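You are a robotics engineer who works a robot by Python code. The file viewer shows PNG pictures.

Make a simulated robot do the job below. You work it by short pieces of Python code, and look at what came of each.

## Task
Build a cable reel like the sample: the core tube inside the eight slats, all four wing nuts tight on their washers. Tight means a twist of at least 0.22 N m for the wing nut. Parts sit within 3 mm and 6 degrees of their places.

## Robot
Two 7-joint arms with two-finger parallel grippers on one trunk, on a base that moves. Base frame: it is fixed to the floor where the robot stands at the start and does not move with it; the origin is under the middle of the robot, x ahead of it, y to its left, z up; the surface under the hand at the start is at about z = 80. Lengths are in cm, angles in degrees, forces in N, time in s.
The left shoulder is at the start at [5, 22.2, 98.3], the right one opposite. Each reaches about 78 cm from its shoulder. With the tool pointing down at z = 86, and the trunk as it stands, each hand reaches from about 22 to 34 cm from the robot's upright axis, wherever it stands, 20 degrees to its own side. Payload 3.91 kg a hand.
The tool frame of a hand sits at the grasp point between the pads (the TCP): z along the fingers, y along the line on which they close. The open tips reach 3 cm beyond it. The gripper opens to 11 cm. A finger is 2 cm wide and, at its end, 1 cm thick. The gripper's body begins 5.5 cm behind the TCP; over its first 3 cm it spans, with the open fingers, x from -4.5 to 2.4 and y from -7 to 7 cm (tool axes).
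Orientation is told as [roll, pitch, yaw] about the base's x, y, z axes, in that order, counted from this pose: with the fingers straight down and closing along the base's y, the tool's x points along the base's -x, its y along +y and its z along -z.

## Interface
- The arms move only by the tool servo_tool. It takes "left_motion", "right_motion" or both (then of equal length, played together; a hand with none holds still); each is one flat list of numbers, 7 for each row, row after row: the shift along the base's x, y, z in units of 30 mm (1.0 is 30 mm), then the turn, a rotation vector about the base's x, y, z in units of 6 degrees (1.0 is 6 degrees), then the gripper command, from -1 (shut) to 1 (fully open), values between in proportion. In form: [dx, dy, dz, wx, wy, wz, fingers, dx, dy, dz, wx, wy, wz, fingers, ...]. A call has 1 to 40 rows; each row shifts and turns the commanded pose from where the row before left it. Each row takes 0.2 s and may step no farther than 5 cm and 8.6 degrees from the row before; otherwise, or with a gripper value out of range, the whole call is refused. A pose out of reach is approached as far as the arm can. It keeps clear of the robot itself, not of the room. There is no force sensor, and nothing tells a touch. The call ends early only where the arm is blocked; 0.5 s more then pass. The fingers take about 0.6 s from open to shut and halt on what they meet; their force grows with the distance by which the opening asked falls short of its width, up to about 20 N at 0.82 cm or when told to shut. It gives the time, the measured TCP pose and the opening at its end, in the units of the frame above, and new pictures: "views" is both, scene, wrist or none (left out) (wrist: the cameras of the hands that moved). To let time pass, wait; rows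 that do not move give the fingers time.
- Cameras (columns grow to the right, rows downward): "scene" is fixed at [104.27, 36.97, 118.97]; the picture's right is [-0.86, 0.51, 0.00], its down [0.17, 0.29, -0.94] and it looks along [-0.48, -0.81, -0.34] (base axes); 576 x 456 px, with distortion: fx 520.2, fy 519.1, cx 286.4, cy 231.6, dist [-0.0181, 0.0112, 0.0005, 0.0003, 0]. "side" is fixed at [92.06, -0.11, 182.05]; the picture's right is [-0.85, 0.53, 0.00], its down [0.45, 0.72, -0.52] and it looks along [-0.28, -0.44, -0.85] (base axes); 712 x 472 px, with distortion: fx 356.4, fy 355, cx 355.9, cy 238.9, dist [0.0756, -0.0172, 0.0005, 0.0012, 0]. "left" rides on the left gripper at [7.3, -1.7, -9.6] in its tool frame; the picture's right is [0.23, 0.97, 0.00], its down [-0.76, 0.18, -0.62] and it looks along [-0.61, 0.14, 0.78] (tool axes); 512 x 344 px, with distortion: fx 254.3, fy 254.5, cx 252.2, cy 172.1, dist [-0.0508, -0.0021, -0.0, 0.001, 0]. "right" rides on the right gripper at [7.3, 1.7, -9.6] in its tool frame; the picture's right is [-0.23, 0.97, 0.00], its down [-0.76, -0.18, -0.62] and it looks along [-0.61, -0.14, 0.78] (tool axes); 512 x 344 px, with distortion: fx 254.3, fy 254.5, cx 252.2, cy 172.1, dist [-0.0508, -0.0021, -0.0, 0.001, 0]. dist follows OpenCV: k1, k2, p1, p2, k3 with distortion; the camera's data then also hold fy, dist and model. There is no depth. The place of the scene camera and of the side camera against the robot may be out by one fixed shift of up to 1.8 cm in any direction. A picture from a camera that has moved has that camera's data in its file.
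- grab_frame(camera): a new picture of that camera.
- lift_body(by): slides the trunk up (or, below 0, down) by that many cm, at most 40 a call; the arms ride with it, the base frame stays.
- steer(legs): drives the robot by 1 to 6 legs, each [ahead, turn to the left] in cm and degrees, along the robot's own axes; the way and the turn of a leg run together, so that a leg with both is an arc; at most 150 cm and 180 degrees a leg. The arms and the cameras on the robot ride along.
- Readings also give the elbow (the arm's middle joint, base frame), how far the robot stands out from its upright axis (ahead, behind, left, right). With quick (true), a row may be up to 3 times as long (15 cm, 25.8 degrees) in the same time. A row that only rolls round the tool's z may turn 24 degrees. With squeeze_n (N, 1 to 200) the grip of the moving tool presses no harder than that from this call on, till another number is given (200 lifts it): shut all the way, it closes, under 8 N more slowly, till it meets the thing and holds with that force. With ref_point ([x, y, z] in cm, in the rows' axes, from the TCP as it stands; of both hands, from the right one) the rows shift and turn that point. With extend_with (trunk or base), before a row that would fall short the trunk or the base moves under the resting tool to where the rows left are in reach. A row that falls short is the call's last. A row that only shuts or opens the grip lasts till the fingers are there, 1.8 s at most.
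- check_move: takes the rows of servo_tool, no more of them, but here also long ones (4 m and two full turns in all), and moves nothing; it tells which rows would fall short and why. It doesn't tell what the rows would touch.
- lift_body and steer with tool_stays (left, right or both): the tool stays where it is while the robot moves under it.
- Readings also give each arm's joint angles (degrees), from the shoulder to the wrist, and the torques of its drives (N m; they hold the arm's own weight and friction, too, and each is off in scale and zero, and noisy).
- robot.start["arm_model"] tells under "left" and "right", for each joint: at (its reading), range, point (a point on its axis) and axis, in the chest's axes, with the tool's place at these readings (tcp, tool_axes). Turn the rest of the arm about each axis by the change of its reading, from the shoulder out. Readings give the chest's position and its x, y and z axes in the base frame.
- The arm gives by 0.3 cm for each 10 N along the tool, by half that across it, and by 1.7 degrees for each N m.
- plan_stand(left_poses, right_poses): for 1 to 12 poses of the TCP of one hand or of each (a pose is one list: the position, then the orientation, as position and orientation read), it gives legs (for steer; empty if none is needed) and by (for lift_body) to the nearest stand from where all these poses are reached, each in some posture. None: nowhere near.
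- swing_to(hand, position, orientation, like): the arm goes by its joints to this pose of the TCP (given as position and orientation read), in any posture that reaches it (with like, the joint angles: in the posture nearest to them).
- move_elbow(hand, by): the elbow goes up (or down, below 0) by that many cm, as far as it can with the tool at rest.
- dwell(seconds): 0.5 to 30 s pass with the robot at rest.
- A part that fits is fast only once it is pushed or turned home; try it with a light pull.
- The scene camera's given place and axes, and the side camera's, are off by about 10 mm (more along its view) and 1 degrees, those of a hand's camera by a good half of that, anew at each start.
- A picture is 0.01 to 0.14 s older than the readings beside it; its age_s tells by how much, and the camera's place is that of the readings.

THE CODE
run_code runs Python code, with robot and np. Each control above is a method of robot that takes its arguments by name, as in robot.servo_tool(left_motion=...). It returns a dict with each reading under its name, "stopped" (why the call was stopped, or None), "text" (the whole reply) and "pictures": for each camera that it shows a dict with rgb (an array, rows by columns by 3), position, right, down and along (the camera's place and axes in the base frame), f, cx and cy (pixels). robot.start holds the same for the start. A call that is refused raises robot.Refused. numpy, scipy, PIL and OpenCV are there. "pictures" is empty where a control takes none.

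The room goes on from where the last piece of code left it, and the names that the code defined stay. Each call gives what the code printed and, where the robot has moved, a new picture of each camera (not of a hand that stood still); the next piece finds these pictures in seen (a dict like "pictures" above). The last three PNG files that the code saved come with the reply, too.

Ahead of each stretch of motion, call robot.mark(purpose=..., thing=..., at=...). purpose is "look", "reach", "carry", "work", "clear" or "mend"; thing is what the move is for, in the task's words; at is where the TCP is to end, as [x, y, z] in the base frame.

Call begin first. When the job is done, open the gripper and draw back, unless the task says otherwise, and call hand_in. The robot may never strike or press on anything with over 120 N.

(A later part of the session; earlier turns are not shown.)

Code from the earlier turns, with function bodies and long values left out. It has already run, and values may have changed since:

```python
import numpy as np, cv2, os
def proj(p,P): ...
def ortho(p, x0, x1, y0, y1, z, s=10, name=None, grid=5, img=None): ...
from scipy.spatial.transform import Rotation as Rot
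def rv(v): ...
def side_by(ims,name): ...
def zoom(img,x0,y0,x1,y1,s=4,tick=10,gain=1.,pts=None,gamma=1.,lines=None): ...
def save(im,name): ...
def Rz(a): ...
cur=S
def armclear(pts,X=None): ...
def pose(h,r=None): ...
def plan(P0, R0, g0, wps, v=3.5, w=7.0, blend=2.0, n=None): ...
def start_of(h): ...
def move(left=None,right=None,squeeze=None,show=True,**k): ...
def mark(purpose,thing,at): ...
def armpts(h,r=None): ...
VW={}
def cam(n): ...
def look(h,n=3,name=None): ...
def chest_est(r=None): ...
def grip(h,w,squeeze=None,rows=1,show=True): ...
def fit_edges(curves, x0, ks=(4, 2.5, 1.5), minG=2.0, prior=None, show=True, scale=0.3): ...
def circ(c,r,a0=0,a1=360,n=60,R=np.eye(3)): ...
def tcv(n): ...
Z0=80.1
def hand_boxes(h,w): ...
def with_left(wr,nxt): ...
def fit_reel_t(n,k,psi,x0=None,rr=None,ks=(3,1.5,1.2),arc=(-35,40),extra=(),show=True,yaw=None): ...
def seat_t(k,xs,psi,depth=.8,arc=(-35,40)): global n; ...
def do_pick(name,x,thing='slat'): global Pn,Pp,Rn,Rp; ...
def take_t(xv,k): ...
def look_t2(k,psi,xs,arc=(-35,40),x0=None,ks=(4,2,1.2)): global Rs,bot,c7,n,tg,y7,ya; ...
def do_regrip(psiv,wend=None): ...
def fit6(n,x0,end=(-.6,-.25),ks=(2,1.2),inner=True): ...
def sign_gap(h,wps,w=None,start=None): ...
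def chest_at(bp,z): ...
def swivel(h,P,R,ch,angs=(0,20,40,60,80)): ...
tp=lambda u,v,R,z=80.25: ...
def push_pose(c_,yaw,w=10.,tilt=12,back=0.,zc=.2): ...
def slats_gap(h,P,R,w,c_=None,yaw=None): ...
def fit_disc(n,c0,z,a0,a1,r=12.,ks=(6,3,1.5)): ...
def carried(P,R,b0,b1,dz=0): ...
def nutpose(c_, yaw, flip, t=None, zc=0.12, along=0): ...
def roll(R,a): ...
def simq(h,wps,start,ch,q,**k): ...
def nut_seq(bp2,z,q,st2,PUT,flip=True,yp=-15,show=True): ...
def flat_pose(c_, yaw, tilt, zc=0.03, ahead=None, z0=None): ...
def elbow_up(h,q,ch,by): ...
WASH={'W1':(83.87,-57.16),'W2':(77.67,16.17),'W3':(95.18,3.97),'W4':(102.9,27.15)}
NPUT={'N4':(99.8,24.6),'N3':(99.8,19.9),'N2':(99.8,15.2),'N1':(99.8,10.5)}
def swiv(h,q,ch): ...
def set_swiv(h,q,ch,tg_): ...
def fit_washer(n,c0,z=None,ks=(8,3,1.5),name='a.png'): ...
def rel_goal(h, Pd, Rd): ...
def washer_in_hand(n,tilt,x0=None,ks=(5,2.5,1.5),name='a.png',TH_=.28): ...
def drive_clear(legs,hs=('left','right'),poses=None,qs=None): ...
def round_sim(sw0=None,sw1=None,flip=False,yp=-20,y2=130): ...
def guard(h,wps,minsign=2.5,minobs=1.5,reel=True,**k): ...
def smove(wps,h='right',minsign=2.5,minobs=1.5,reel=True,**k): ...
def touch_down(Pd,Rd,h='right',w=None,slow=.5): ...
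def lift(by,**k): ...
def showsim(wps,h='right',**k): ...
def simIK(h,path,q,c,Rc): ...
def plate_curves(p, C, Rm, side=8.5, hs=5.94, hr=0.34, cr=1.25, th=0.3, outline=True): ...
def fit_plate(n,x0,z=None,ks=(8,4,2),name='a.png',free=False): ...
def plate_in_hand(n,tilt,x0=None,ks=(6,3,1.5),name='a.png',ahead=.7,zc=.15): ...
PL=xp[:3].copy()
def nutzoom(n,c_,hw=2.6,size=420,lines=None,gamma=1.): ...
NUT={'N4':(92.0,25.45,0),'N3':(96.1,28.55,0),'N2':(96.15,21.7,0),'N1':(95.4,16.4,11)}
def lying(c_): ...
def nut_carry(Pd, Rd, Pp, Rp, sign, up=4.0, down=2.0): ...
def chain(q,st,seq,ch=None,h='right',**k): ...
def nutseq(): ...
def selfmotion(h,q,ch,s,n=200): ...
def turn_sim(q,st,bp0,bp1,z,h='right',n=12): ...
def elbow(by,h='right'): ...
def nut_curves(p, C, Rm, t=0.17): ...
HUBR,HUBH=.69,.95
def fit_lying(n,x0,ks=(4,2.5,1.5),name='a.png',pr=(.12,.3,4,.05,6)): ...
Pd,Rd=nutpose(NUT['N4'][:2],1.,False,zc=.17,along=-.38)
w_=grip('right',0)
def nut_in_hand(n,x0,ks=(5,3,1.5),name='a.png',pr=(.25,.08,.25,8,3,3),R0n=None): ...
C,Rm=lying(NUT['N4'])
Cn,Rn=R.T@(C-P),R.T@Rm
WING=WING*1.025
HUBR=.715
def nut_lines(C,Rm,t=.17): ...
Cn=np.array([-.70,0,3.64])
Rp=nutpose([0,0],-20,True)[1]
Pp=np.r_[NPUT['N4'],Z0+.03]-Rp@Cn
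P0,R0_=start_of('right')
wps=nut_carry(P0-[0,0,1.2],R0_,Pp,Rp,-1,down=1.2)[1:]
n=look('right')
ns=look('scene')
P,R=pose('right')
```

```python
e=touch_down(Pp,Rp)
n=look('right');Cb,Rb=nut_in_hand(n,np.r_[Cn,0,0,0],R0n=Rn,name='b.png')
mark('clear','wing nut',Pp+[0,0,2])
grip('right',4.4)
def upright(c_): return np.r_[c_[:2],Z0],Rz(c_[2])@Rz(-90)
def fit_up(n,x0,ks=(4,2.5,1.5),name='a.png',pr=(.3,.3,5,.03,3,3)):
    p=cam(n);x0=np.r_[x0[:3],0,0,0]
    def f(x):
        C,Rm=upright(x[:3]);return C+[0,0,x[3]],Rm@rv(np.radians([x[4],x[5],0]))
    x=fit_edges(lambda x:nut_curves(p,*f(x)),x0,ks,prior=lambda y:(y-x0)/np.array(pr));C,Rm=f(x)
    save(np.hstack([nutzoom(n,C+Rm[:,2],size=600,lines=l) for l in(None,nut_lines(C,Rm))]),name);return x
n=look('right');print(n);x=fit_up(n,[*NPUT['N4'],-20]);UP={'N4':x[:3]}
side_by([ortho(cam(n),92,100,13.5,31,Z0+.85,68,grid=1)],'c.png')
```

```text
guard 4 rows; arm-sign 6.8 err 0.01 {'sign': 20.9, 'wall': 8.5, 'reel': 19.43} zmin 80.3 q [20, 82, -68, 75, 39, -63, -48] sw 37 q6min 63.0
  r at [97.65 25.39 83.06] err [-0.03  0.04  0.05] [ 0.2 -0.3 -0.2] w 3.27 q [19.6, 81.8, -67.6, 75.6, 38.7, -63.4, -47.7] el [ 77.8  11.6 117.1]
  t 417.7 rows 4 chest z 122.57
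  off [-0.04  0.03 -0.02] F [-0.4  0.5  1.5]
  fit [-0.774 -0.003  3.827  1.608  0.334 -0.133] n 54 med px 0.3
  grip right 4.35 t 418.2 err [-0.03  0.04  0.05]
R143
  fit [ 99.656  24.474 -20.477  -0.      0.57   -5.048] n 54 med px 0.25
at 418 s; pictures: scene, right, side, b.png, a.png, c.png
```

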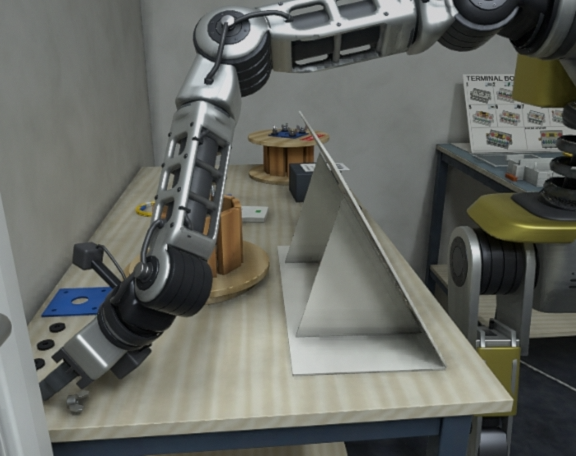

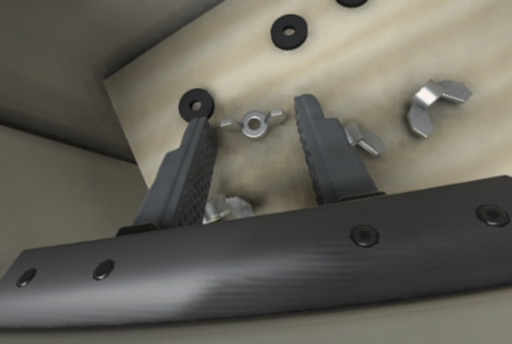

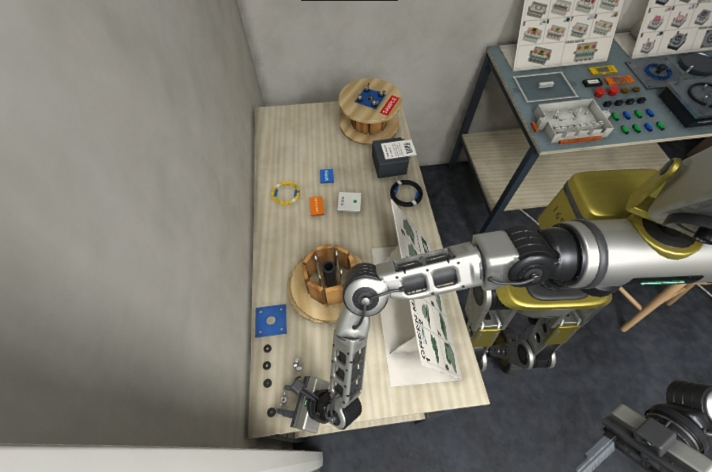

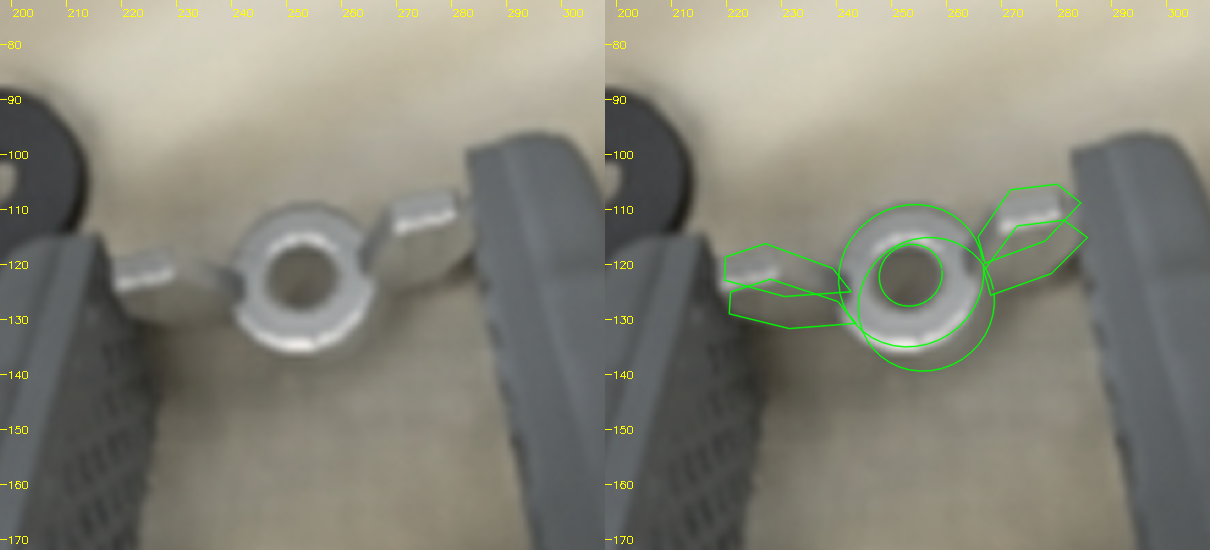

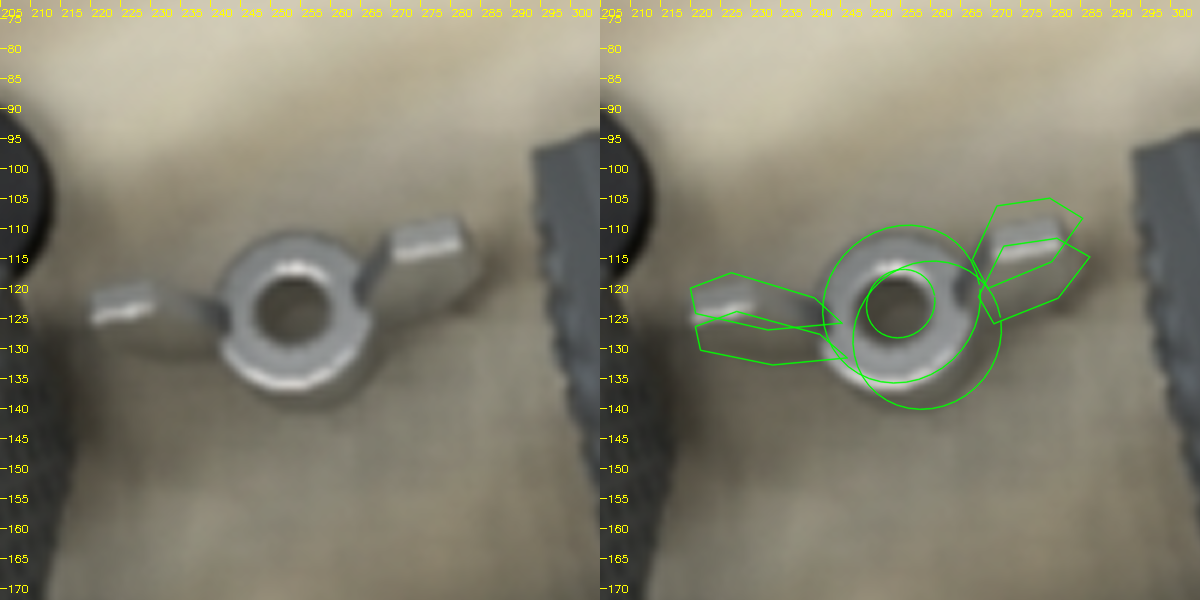

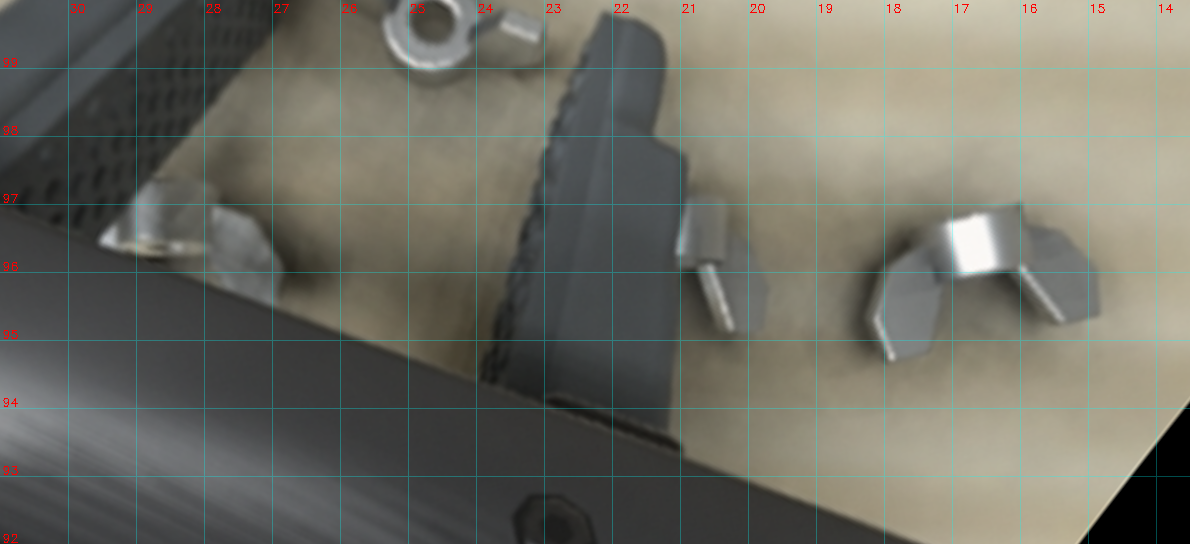

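```python
print([k for k in VW][-6:]);nd=look('side',6)
side_by([ortho(cam(k),93,99,17.5,23.5,Z0+.85,66,grid=1) for k in('R140','R142','R143')],'a.png')
save(np.hstack([nutzoom(k,[96.3,21.3,80.8],size=420) for k in('R140','R142','R143')]),'b.png')
```

```text
['R138', 'R139', 'R140', 'sc141', 'R142', 'R143']
at 418 s; pictures: a.png, b.png
```

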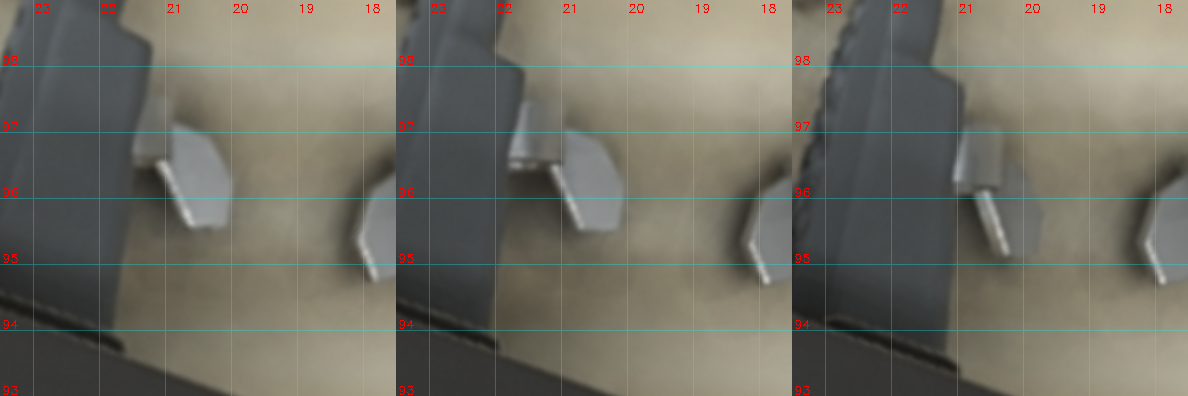

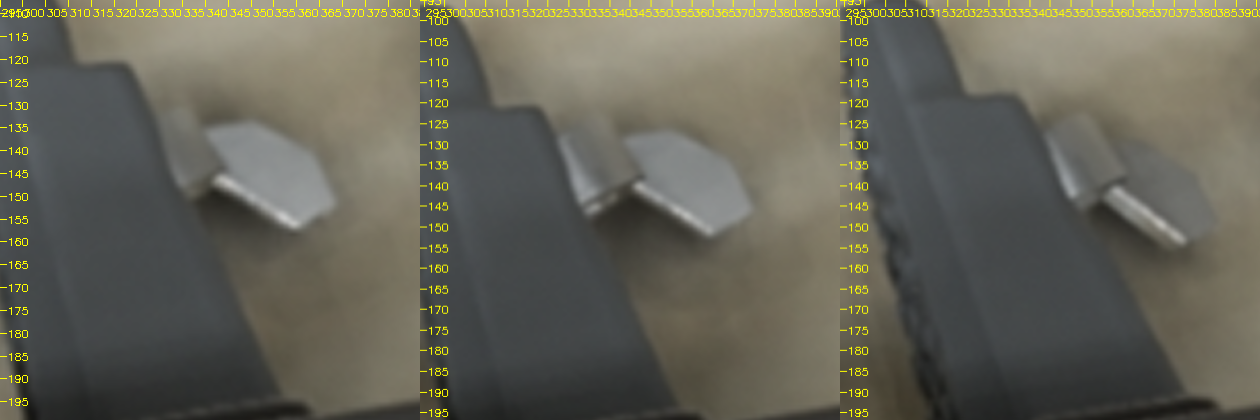

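```python
def nut_pts(C,Rm):
    L=nut_lines(C,Rm);return np.vstack([np.linspace(a,b,3) for l in L for a,b in zip(l[:-1],l[1:])])
def parts_pts(skip=()):
    o={}
    for k,c_ in NUT.items():
        if k not in skip and k not in UP: o[k]=nut_pts(*lying(c_))
    for k,c_ in UP.items():
        if k not in skip: o[k+'u']=nut_pts(*upright(c_))
    for k,c_ in WASH.items():
        if k not in skip: o[k]=circ(np.r_[c_[:2],Z0+.3],1.11,n=24)[0]
    if PL is not None and 'PL' not in skip: o['PL']=np.vstack([np.r_[PL[:2],Z0+.3]+np.linspace([4.4,-4.4,0],[4.4,4.4,0],24)@Rz(PL[2]+90*k).T for k in range(4)])
    return o
def bdist(X,bx): return np.min([np.linalg.norm(np.maximum(np.maximum(b[0]-X,X-b[1]),0),axis=1).min() for b in bx])
def parts_gap(path,skip=(),h='right',lim=1.5):
    o={}
    for k,X in parts_pts(skip).items():
        d=min(bdist((X-P)@R,hand_boxes(h,g)+[[[0,0,0],[0,0,.1]]]) for P,R,g in path)
        if d<lim: o[k]=round(float(d),2)
    return o
UP['N4']=np.array([99.75,24.6,-20.]);NUT['N2']=(95.75,21.2,0);NUT['N1']=(95.6,16.5,10);NUT['N3']=(96.05,28.52,0)
print('now',parts_gap([(*pose('right'),4.35)],('N4',)))
NPUT.update(N3=(99.9,9.9),N2=(99.9,14.2),N1=(99.7,18.5))
U0=dict(UP);flip=True
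for k in('N3','N2','N1'):
    Pd,Rd=nutpose(NUT[k][:2],NUT[k][2],flip,zc=.17,along=-.38);C,Rm=lying(NUT[k]);c_=Rd.T@(C-Pd);Rp=nutpose([0,0],-20,not flip)[1];Pp=np.r_[NPUT[k],Z0-.1]-Rp@c_
    print(k,c_.round(2),'pick',parts_gap([(Pd,Rd,4.4)],(k,)),'put',parts_gap([(Pp,Rp,4.1)],(k,)));UP[k]=np.r_[NPUT[k],-20];flip=not flip
UP=U0
```

```text
now {'N3': 0.99, 'N2': 0.3, 'W4': 1.41}
N3 [ 0.63 -0.    3.78] pick {} put {'PL': 0.4}
N2 [-0.72  0.    3.61] pick {'N1': 0.0} put {'N1': 1.22, 'N3u': 0.64}
N1 [ 0.63 -0.    3.78] pick {} put {'N4u': 0.38, 'N2u': 0.83}
at 418 s; pictures: none, as the robot has not moved
```

```python
Pd,Rd=nutpose(NUT['N3'][:2],0,True,zc=.17,along=-.38)
P0,R0_=start_of('right')
wps=[(P0+[0,0,2.6],None,None,.5),(Pd+[0,0,2.4],Rd,4.4)]
print(parts_gap(plan(*start_of('right'),4.4,wps)))
mark('reach','wing nut',Pd);smove(wps)
n=look('right');print(n);x=fit_lying(n,NUT['N3'],pr=(.3,.3,4,.02,6))
side_by([ortho(cam(n),92,101,13.5,31,Z0+.85,68,grid=1)],'c.png')
```

```text
{'N3': 1.27, 'N2': 0.38, 'N4u': 0.48}
 guard 7 rows; arm-sign 6.3 err 0.02 {'sign': 17.3, 'wall': 8.2, 'reel': 19.43} zmin 80.7 q [18, 89, -69, 92, 26, -59, -47] sw 41 q6min 59.0
  r at [94.09 28.49 85.34] err [-0.13 -0.03  0.09] [-0.2 -0.3 -0.2] w 4.35 q [17.5, 88.9, -68.7, 91.9, 25.9, -59.4, -47.1] el [ 78.   10.9 120.6]
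  t 420.0 rows 7 chest z 122.57
R145
  fit [96.009 28.623  0.328 -0.215 -1.492] n 56 med px 0.28
at 420 s; pictures: scene, right, side, a.png, c.png
```

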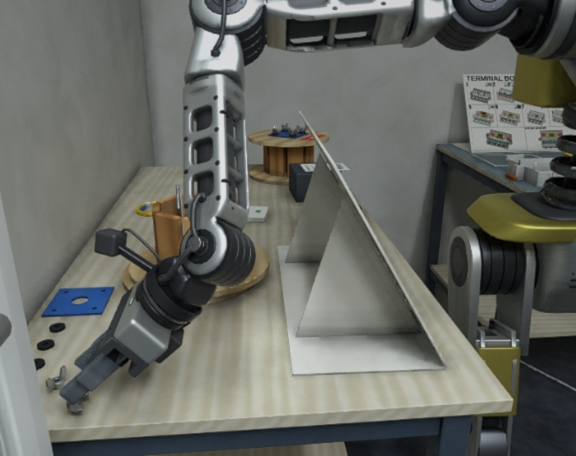

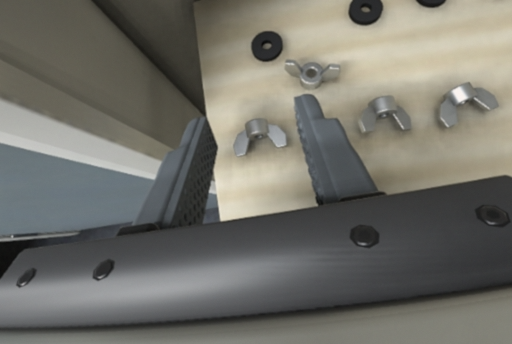

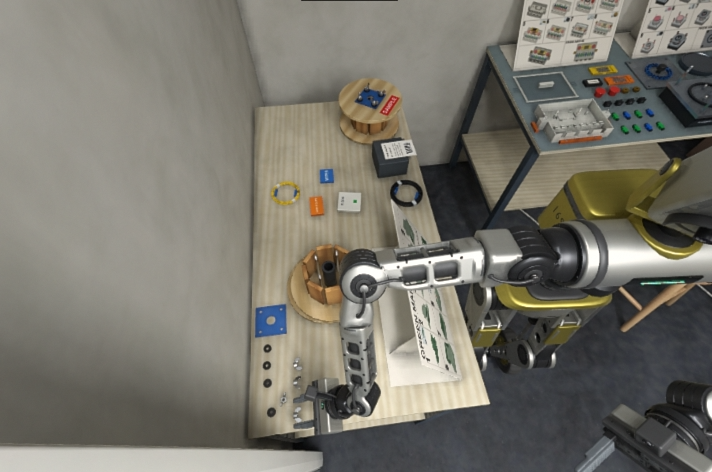

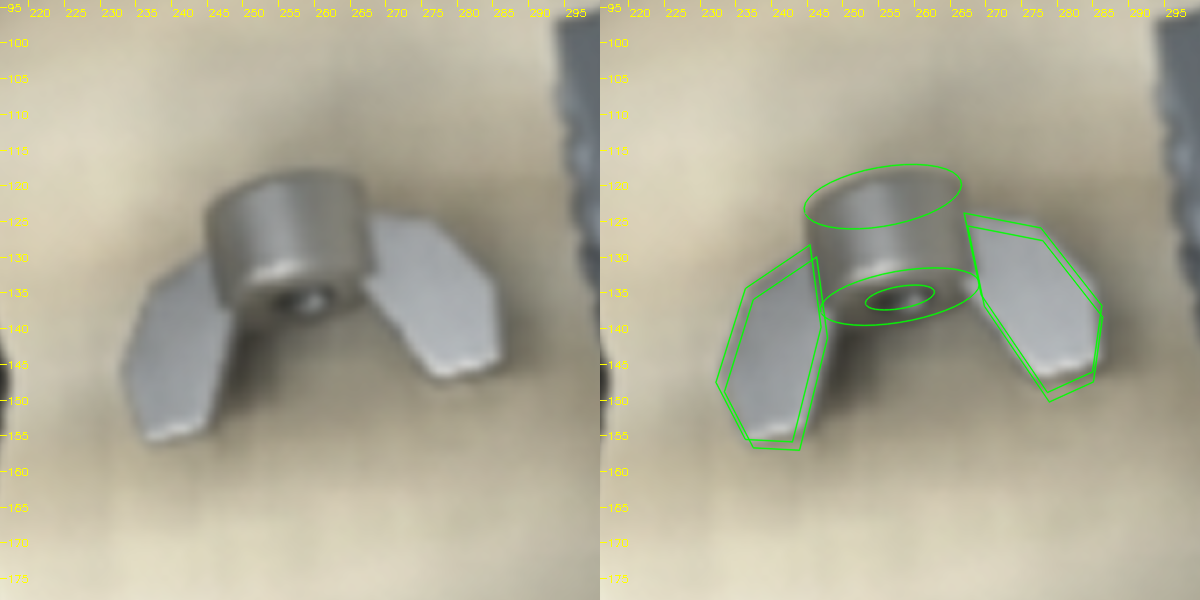

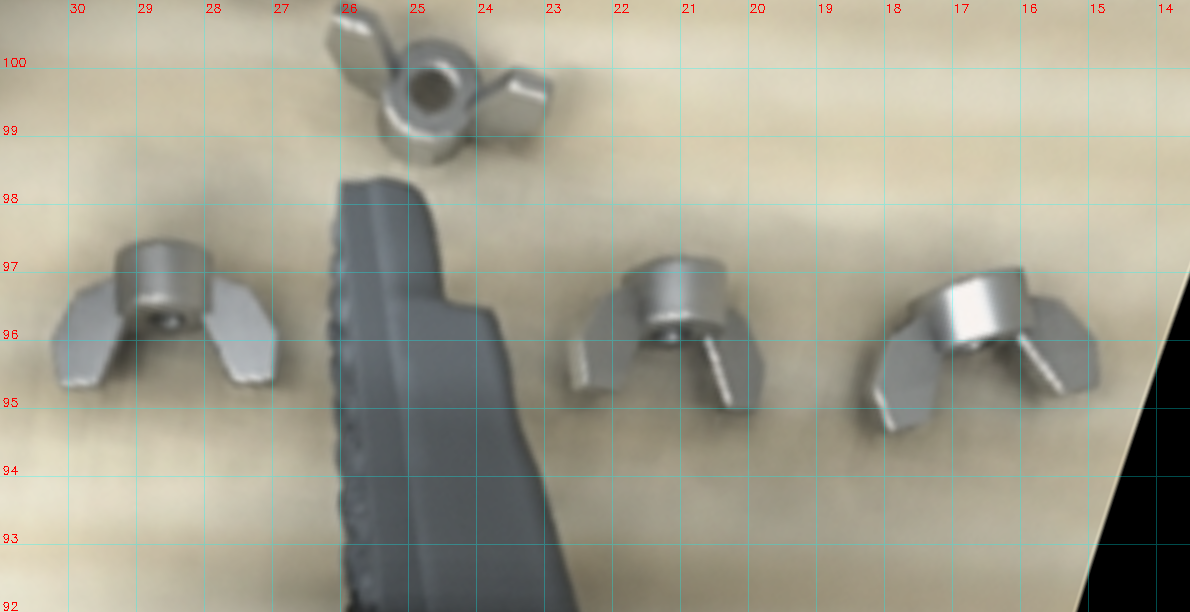

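```python
WING=np.array([(.7,.42),(1.28,.62),(1.71,1.42),(1.58,2.04),(1.06,2.06),(.66,1.0)])
NUT['N3']=(95.98,28.58,.5)
Pd,Rd=nutpose(NUT['N3'][:2],.5,True,zc=.17,along=-.3)
e=touch_down(Pd,Rd,w=4.4)
n=look('right');x=fit_lying(n,NUT['N3'],pr=(.3,.3,4,.01,6),name='b.png')
assert np.hypot(x[0]-NUT['N3'][0],x[1]-NUT['N3'][1])<.25
w_=grip('right',0)
P,R=pose('right');C,Rm=lying(x);Cn,Rn=R.T@(C-P),R.T@Rm;print(Cn.round(2))
if 3.0<w_<3.5:
    mark('carry','wing nut',nutpose(NPUT['N3'],-20,False,zc=.3)[0])
    P0,R0_=start_of('right');move(right=[(P0+[0,0,1.2],None,None,.4)])
    n=look('right');print(n);Cb,Rb=nut_in_hand(n,np.r_[Cn,0,0,0],R0n=Rn)
```

```text
guard 5 rows; arm-sign 6.2 err 0.02 {'sign': 17.5, 'wall': 12.3, 'reel': 20.11} zmin 80.0 q [17, 85, -69, 87, 24, -57, -46] sw 41 q6min 57.0
  r at [94.37 28.53 82.86] err [ 0.01 -0.07  0.11] [ 0.1 -0.  -0.4] w 4.35 q [16.6, 85.2, -69.3, 87.2, 23.9, -56.8, -46.0] el [ 78.   11.  118.5]
  t 421.3 rows 5 chest z 122.57
  off [ 0.14 -0.04  0.01] F [-1.2 -0.4  1.4]
  fit [95.845 28.495  4.068  0.001 11.697] n 58 med px 0.24
  grip right 3.29 t 422.5 err [ 0.02 -0.01  0.13]
[0.37 0.03 3.53]
  r at [94.35 28.51 84.13] err [-0.   -0.08  0.18] [ 0.1 -0.1 -0.4] w 3.29 q [16.8, 87.3, -68.9, 89.5, 24.9, -57.4, -46.5] el [ 77.9  10.8 119.8]
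  t 423.5 rows 3 chest z 122.57
R147
  fit [ 0.194 -0.063  3.992  5.213  3.113  0.481] n 58 med px 0.2
at 424 s; pictures: scene, right, side, b.png, a.png
```

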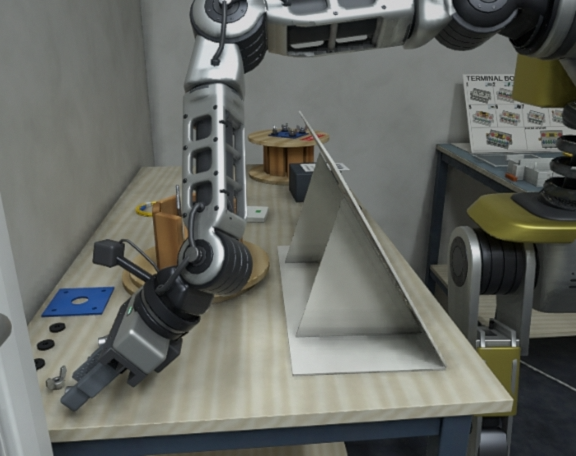

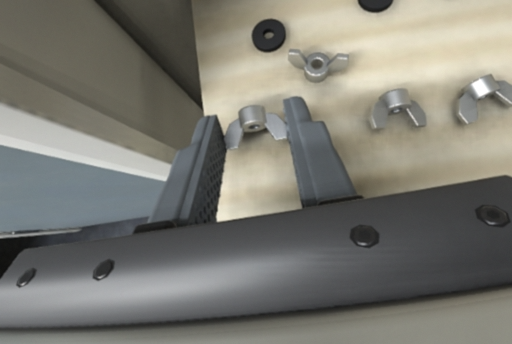

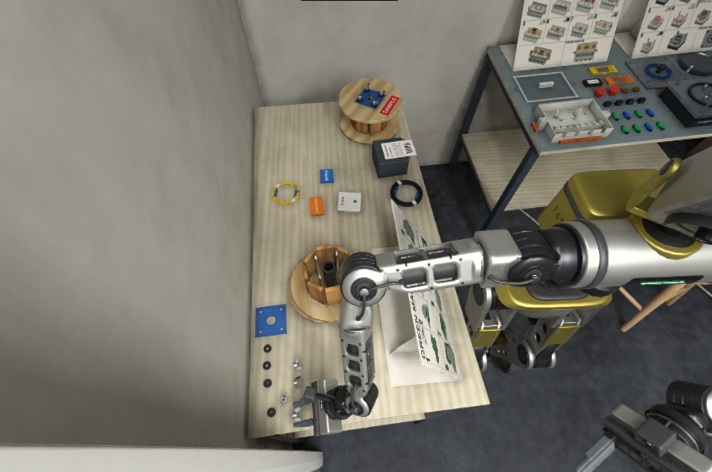

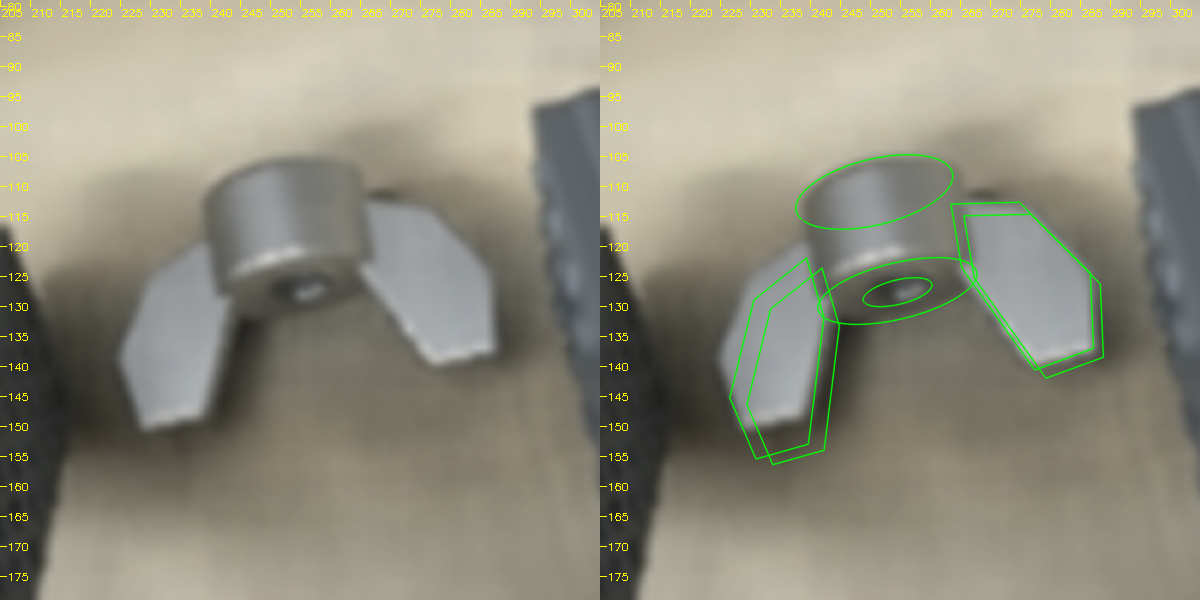

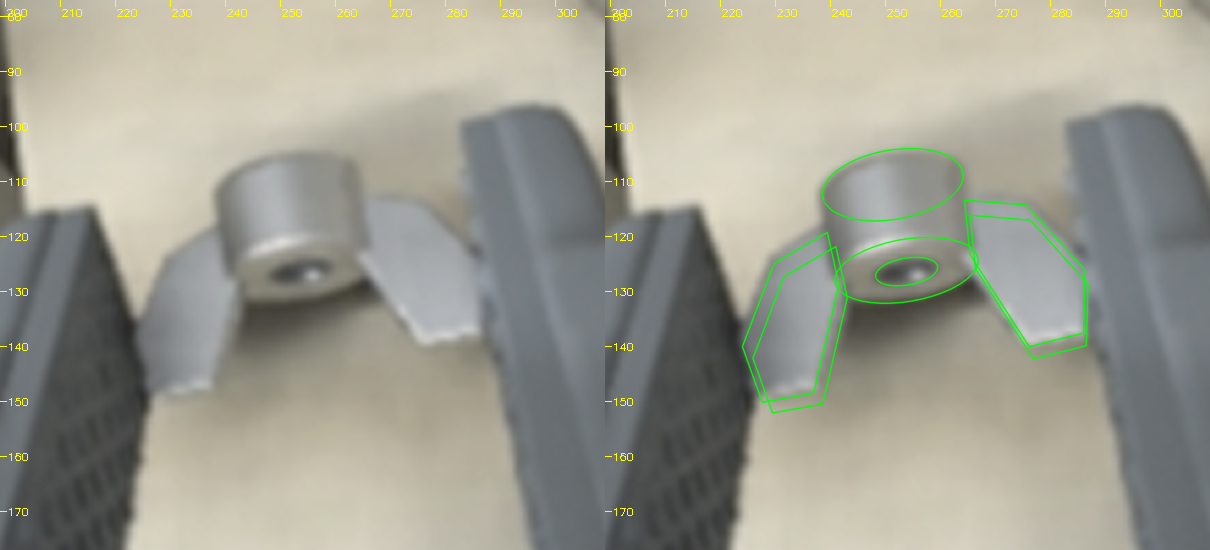

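```python
P,R=pose('right');C,Rm=lying(NUT['N3']);Rn=R.T@Rm;Cn=np.array([.42,-.02,3.72])
Rp=nutpose([0,0],-20,False)[1];Pp=np.r_[NPUT['N3'],Z0-.03]-Rp@Cn;print((Rp@Rn)[:,2].round(3),Pp.round(2))
def nut_carry2(A,Rd,Pp,Rp,sign,up=4.5,down=1.2,pw=1.):
    from scipy.spatial.transform import Slerp
    sl=Slerp([0,1],Rot.from_matrix([Rd,roll(Rp,180)]));A=np.r_[A[:2],Pp[2]+up];Bp=Pp+[0,0,up-.8]
    return [(A,Rd,None)]+[(A+(Bp-A)*f**pw,roll(sl(f).as_matrix(),sign*180*f),None) for f in np.linspace(0,1,7)[1:]]+[(Pp+[0,0,down],Rp,None,.7)]
P0,R0_=start_of('right')
for pw in(1,2):
    wps=nut_carry2(P0,R0_,Pp,Rp,1,pw=pw);guard('right',wps+[(Pp,Rp,None)],w=8.3);print(parts_gap(plan(P0,R0_,3.3,wps+[(Pp,Rp,4.1)],w=8.3)[1:],('N3',)))
```

```text
[0.005 0.002 1.   ] [97.86 10.66 83.12]
 guard 28 rows; arm-sign 6.4 err 0.02 {'sign': 16.3, 'wall': 8.5, 'reel': 5.64} zmin 80.2 q [29, 97, -103, 86, 36, -40, 150] sw 70 q6min 40.0
{'PL': 0.39}
 guard 28 rows; arm-sign 6.4 err 0.02 {'sign': 16.2, 'wall': 8.5, 'reel': 5.64} zmin 80.2 q [23, 97, -97, 86, 36, -39, 151] sw 71 q6min 39.0
{'PL': 0.39}
at 424 s; pictures: none, as the robot has not moved
```

```python
wps=nut_carry2(P0,R0_,Pp,Rp,1,pw=1);smove(wps,w=8.3)
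n=look('right');print(n);Cb,Rb=nut_in_hand(n,np.r_[Cn,0,0,0],R0n=Rn)
ns=look('scene');P,R=pose('right');save(np.hstack([nutzoom(ns,P+R@Cn+[0,0,.5],hw=3.5,size=600,lines=l,gamma=.7) for l in(None,nut_lines(P+R@Cn,R@Rn))]),'b.png')
```

```text
guard 28 rows; arm-sign 6.4 err 0.01 {'sign': 16.3, 'wall': 8.5, 'reel': 5.64} zmin 81.4 q [29, 100, -102, 88, 36, -40, 149] sw 69 q6min 40.0
  r at [98.01 10.77 84.55] err [0.15 0.11 0.23] [ 0.2 -0.3  0.1] w 3.29 q [31.6, 100.1, -103.3, 88.6, 36.0, -40.4, 148.3] el [ 78.    7.  125.4]
  t 429.5 rows 28 chest z 122.55
R148
  fit [ 0.234 -0.051  3.988  8.135 -0.972 -2.553] n 53 med px 0.2
at 429 s; pictures: scene, right, side, a.png, b.png
```

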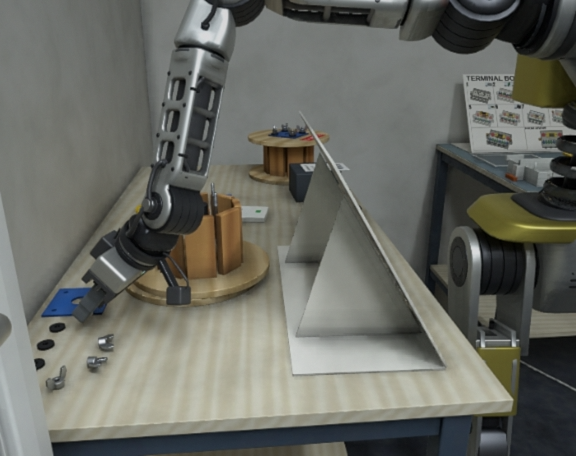

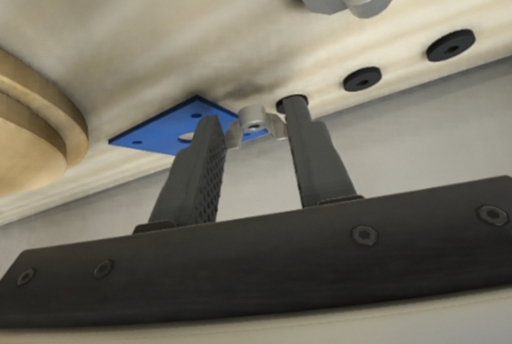

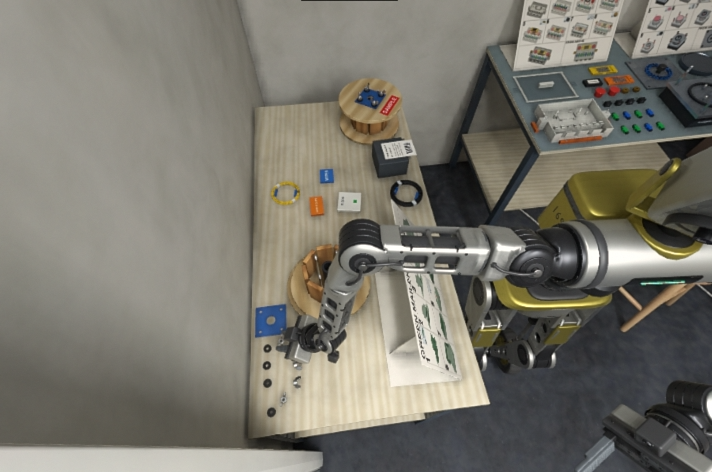

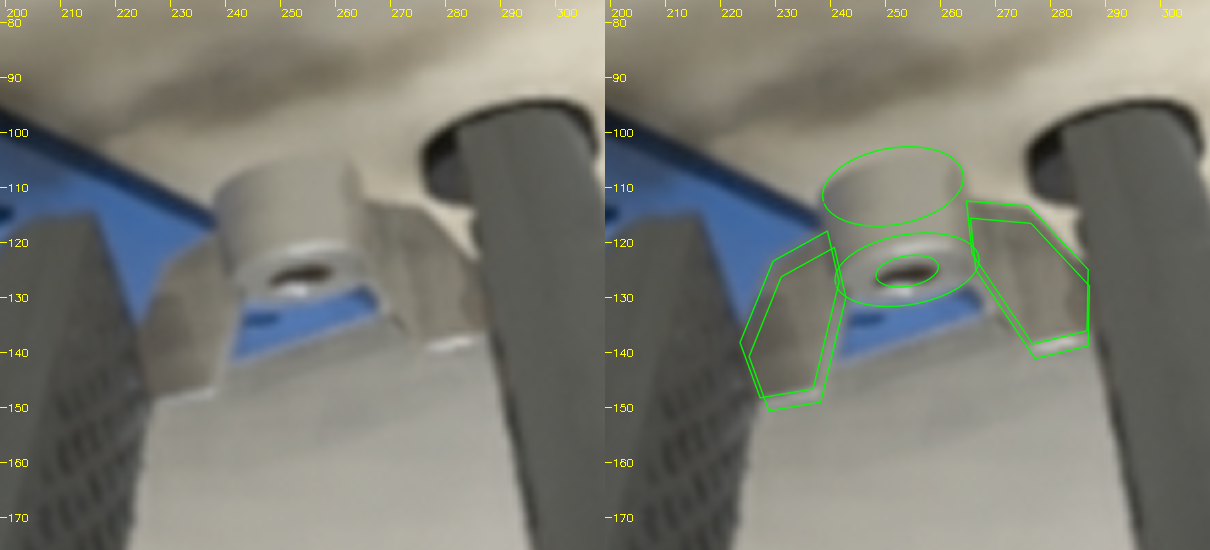

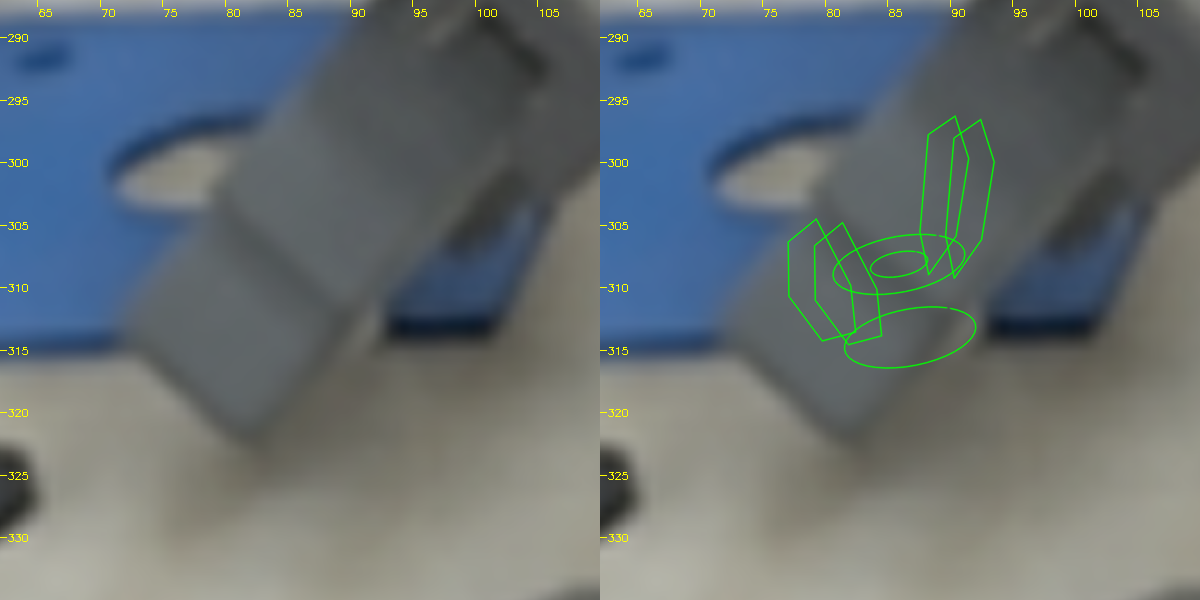

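```python
e=touch_down(Pp,Rp)
n0=look('right')
mark('clear','wing nut',Pp+[0,0,2])
grip('right',4.2)
n=look('right');print(n0,n)
save(np.hstack([zoom(VW[k]['rgb'],200,75,310,175,5.5,10,gamma=.8) for k in(n0,n)]),'b.png')
x=fit_up(n,[*NPUT['N3'],-20],pr=(.3,.3,5,.1,2,2));UP['N3']=np.r_[NPUT['N3'],-20]
x=fit_lying('R147',[95.75,21.2,0],pr=(.3,.3,4,.02,30),name='c.png')
```

```text
guard 4 rows; arm-sign 9.7 err 0.01 {'sign': 21.2, 'wall': 8.6, 'reel': 5.51} zmin 80.0 q [31, 97, -105, 86, 36, -40, 150] sw 70 q6min 40.0
  r at [97.81 10.55 83.12] err [ 0.1  -0.01  0.24] [0.1 0.1 0.1] w 3.29 q [31.0, 97.7, -104.4, 86.5, 36.0, -39.4, 149.5] el [ 78.1   7.6 124. ]
  t 430.4 rows 4 chest z 122.55
  off [-0.05 -0.12  0.  ] F [-1.3  0.2  2.8]
  grip right 4.16 t 431.0 err [ 0.12 -0.09  0.25]
R150 R151
  fit [ 99.759   9.704 -24.104  -0.018   0.998  -3.035] n 48 med px 0.25
  fit [95.664 21.168 -0.298  0.009 -9.562] n 49 med px 0.22
at 431 s; pictures: scene, right, side, b.png, a.png, c.png
```

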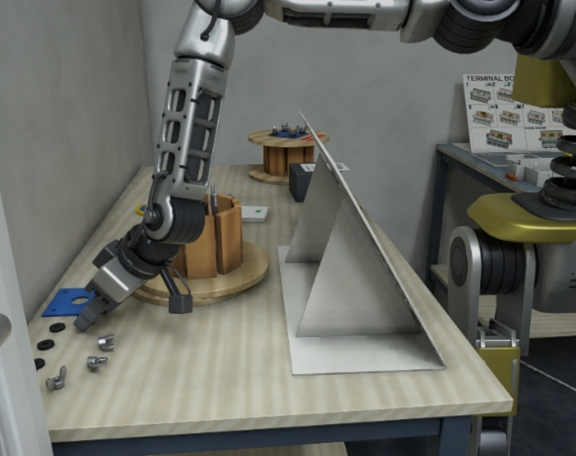

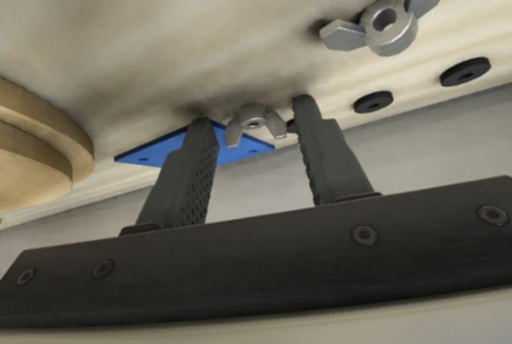

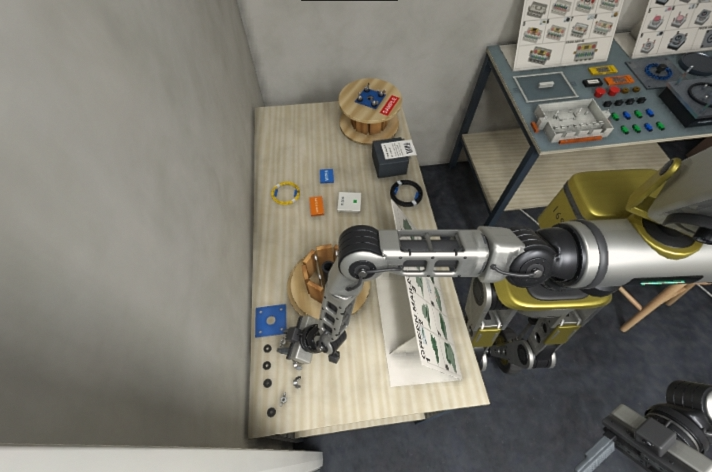

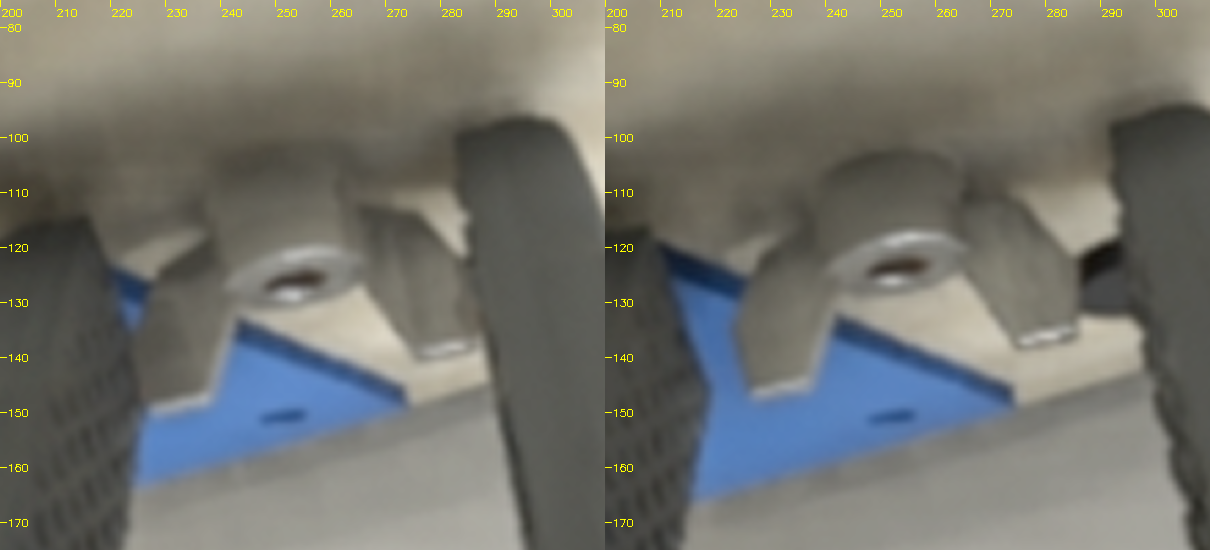

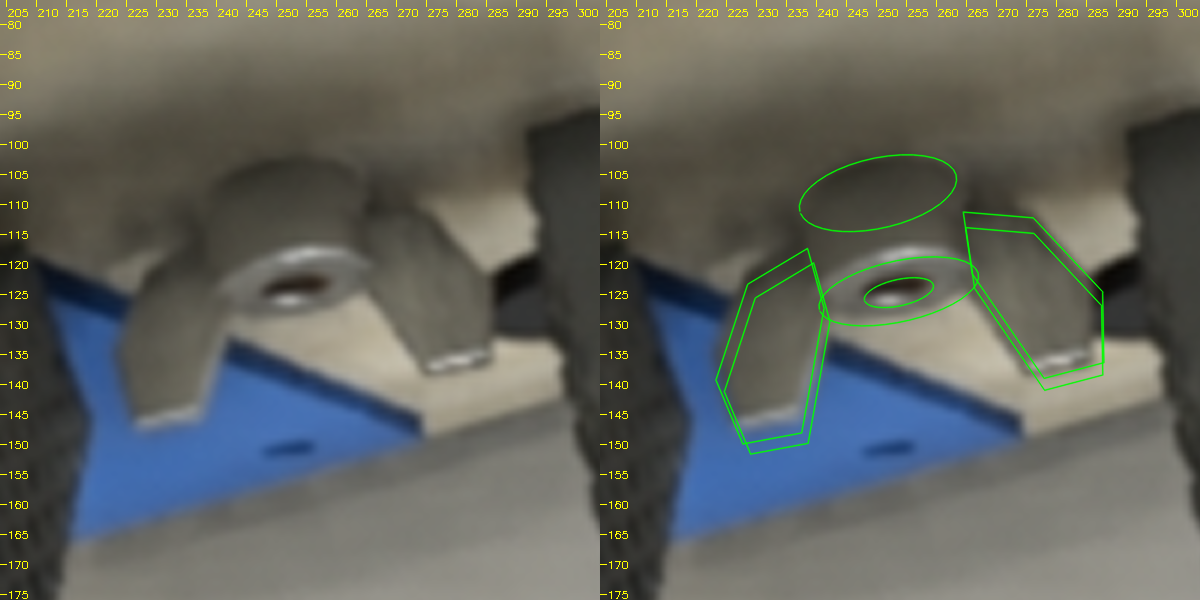

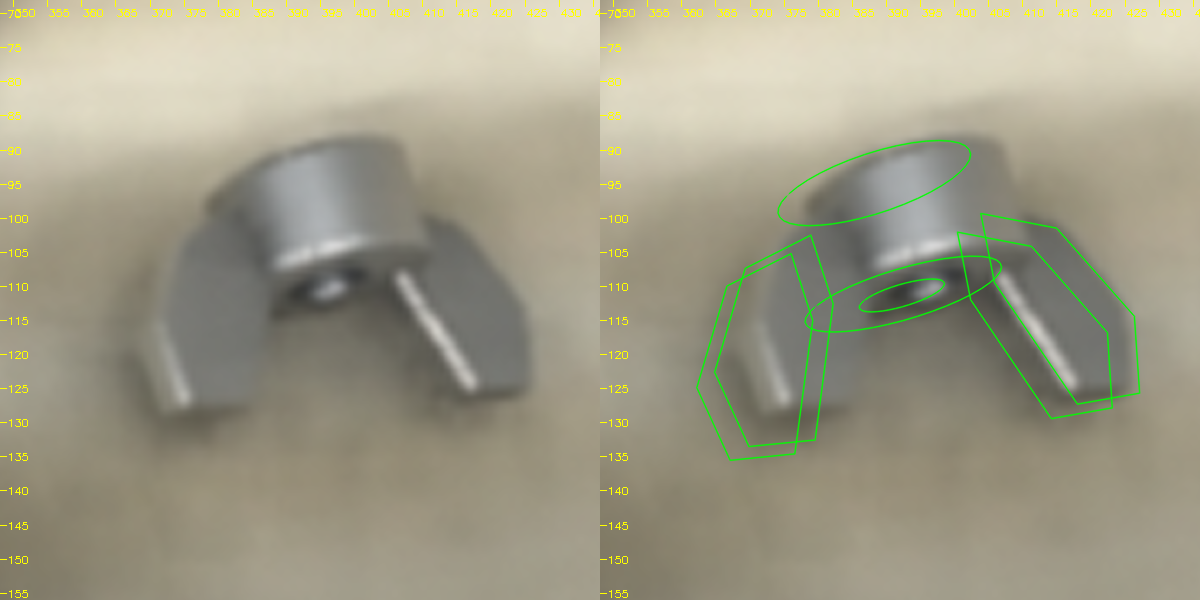

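```python
WING=np.array([(.68,.40),(1.25,.60),(1.68,1.40),(1.55,2.0),(1.04,2.02),(.65,.98)]);HUBR,HUBH=.70,.92
def lying5(x):
    C,Rm=lying(x[:3]);return C+[0,0,x[3]],Rm@Rz(x[4])
def fit_lying2(ns_,x0,ks=(3,2,1.2),name='a.png',pr=(.3,.3,4,.05,8)):
    x0=np.array(x0,float)
    x=fit_edges(lambda x:sum([nut_curves(cam(n),*lying5(x)) for n in ns_],[]),x0,ks,prior=lambda y:(y-x0)/np.array(pr));C,Rm=lying5(x)
    save(np.vstack([np.hstack([nutzoom(n,C+Rm[:,2],size=400,lines=l) for n in ns_]) for l in(None,nut_lines(C,Rm))]),name);return x
x2=fit_lying2(['R145','R147'],[95.75,21.1,-3,-.1,-18])
x1=fit_lying2(['R145','R143','R151'],[95.55,16.5,10,-.1,0],name='b.png')
```

```text
fit [ 95.887  20.871  -3.589  -0.486 -18.146] n 93 med px 0.38
  fit [95.62  16.443 11.212 -0.091  2.325] n 109 med px 0.28
at 431 s; pictures: a.png, b.png
```

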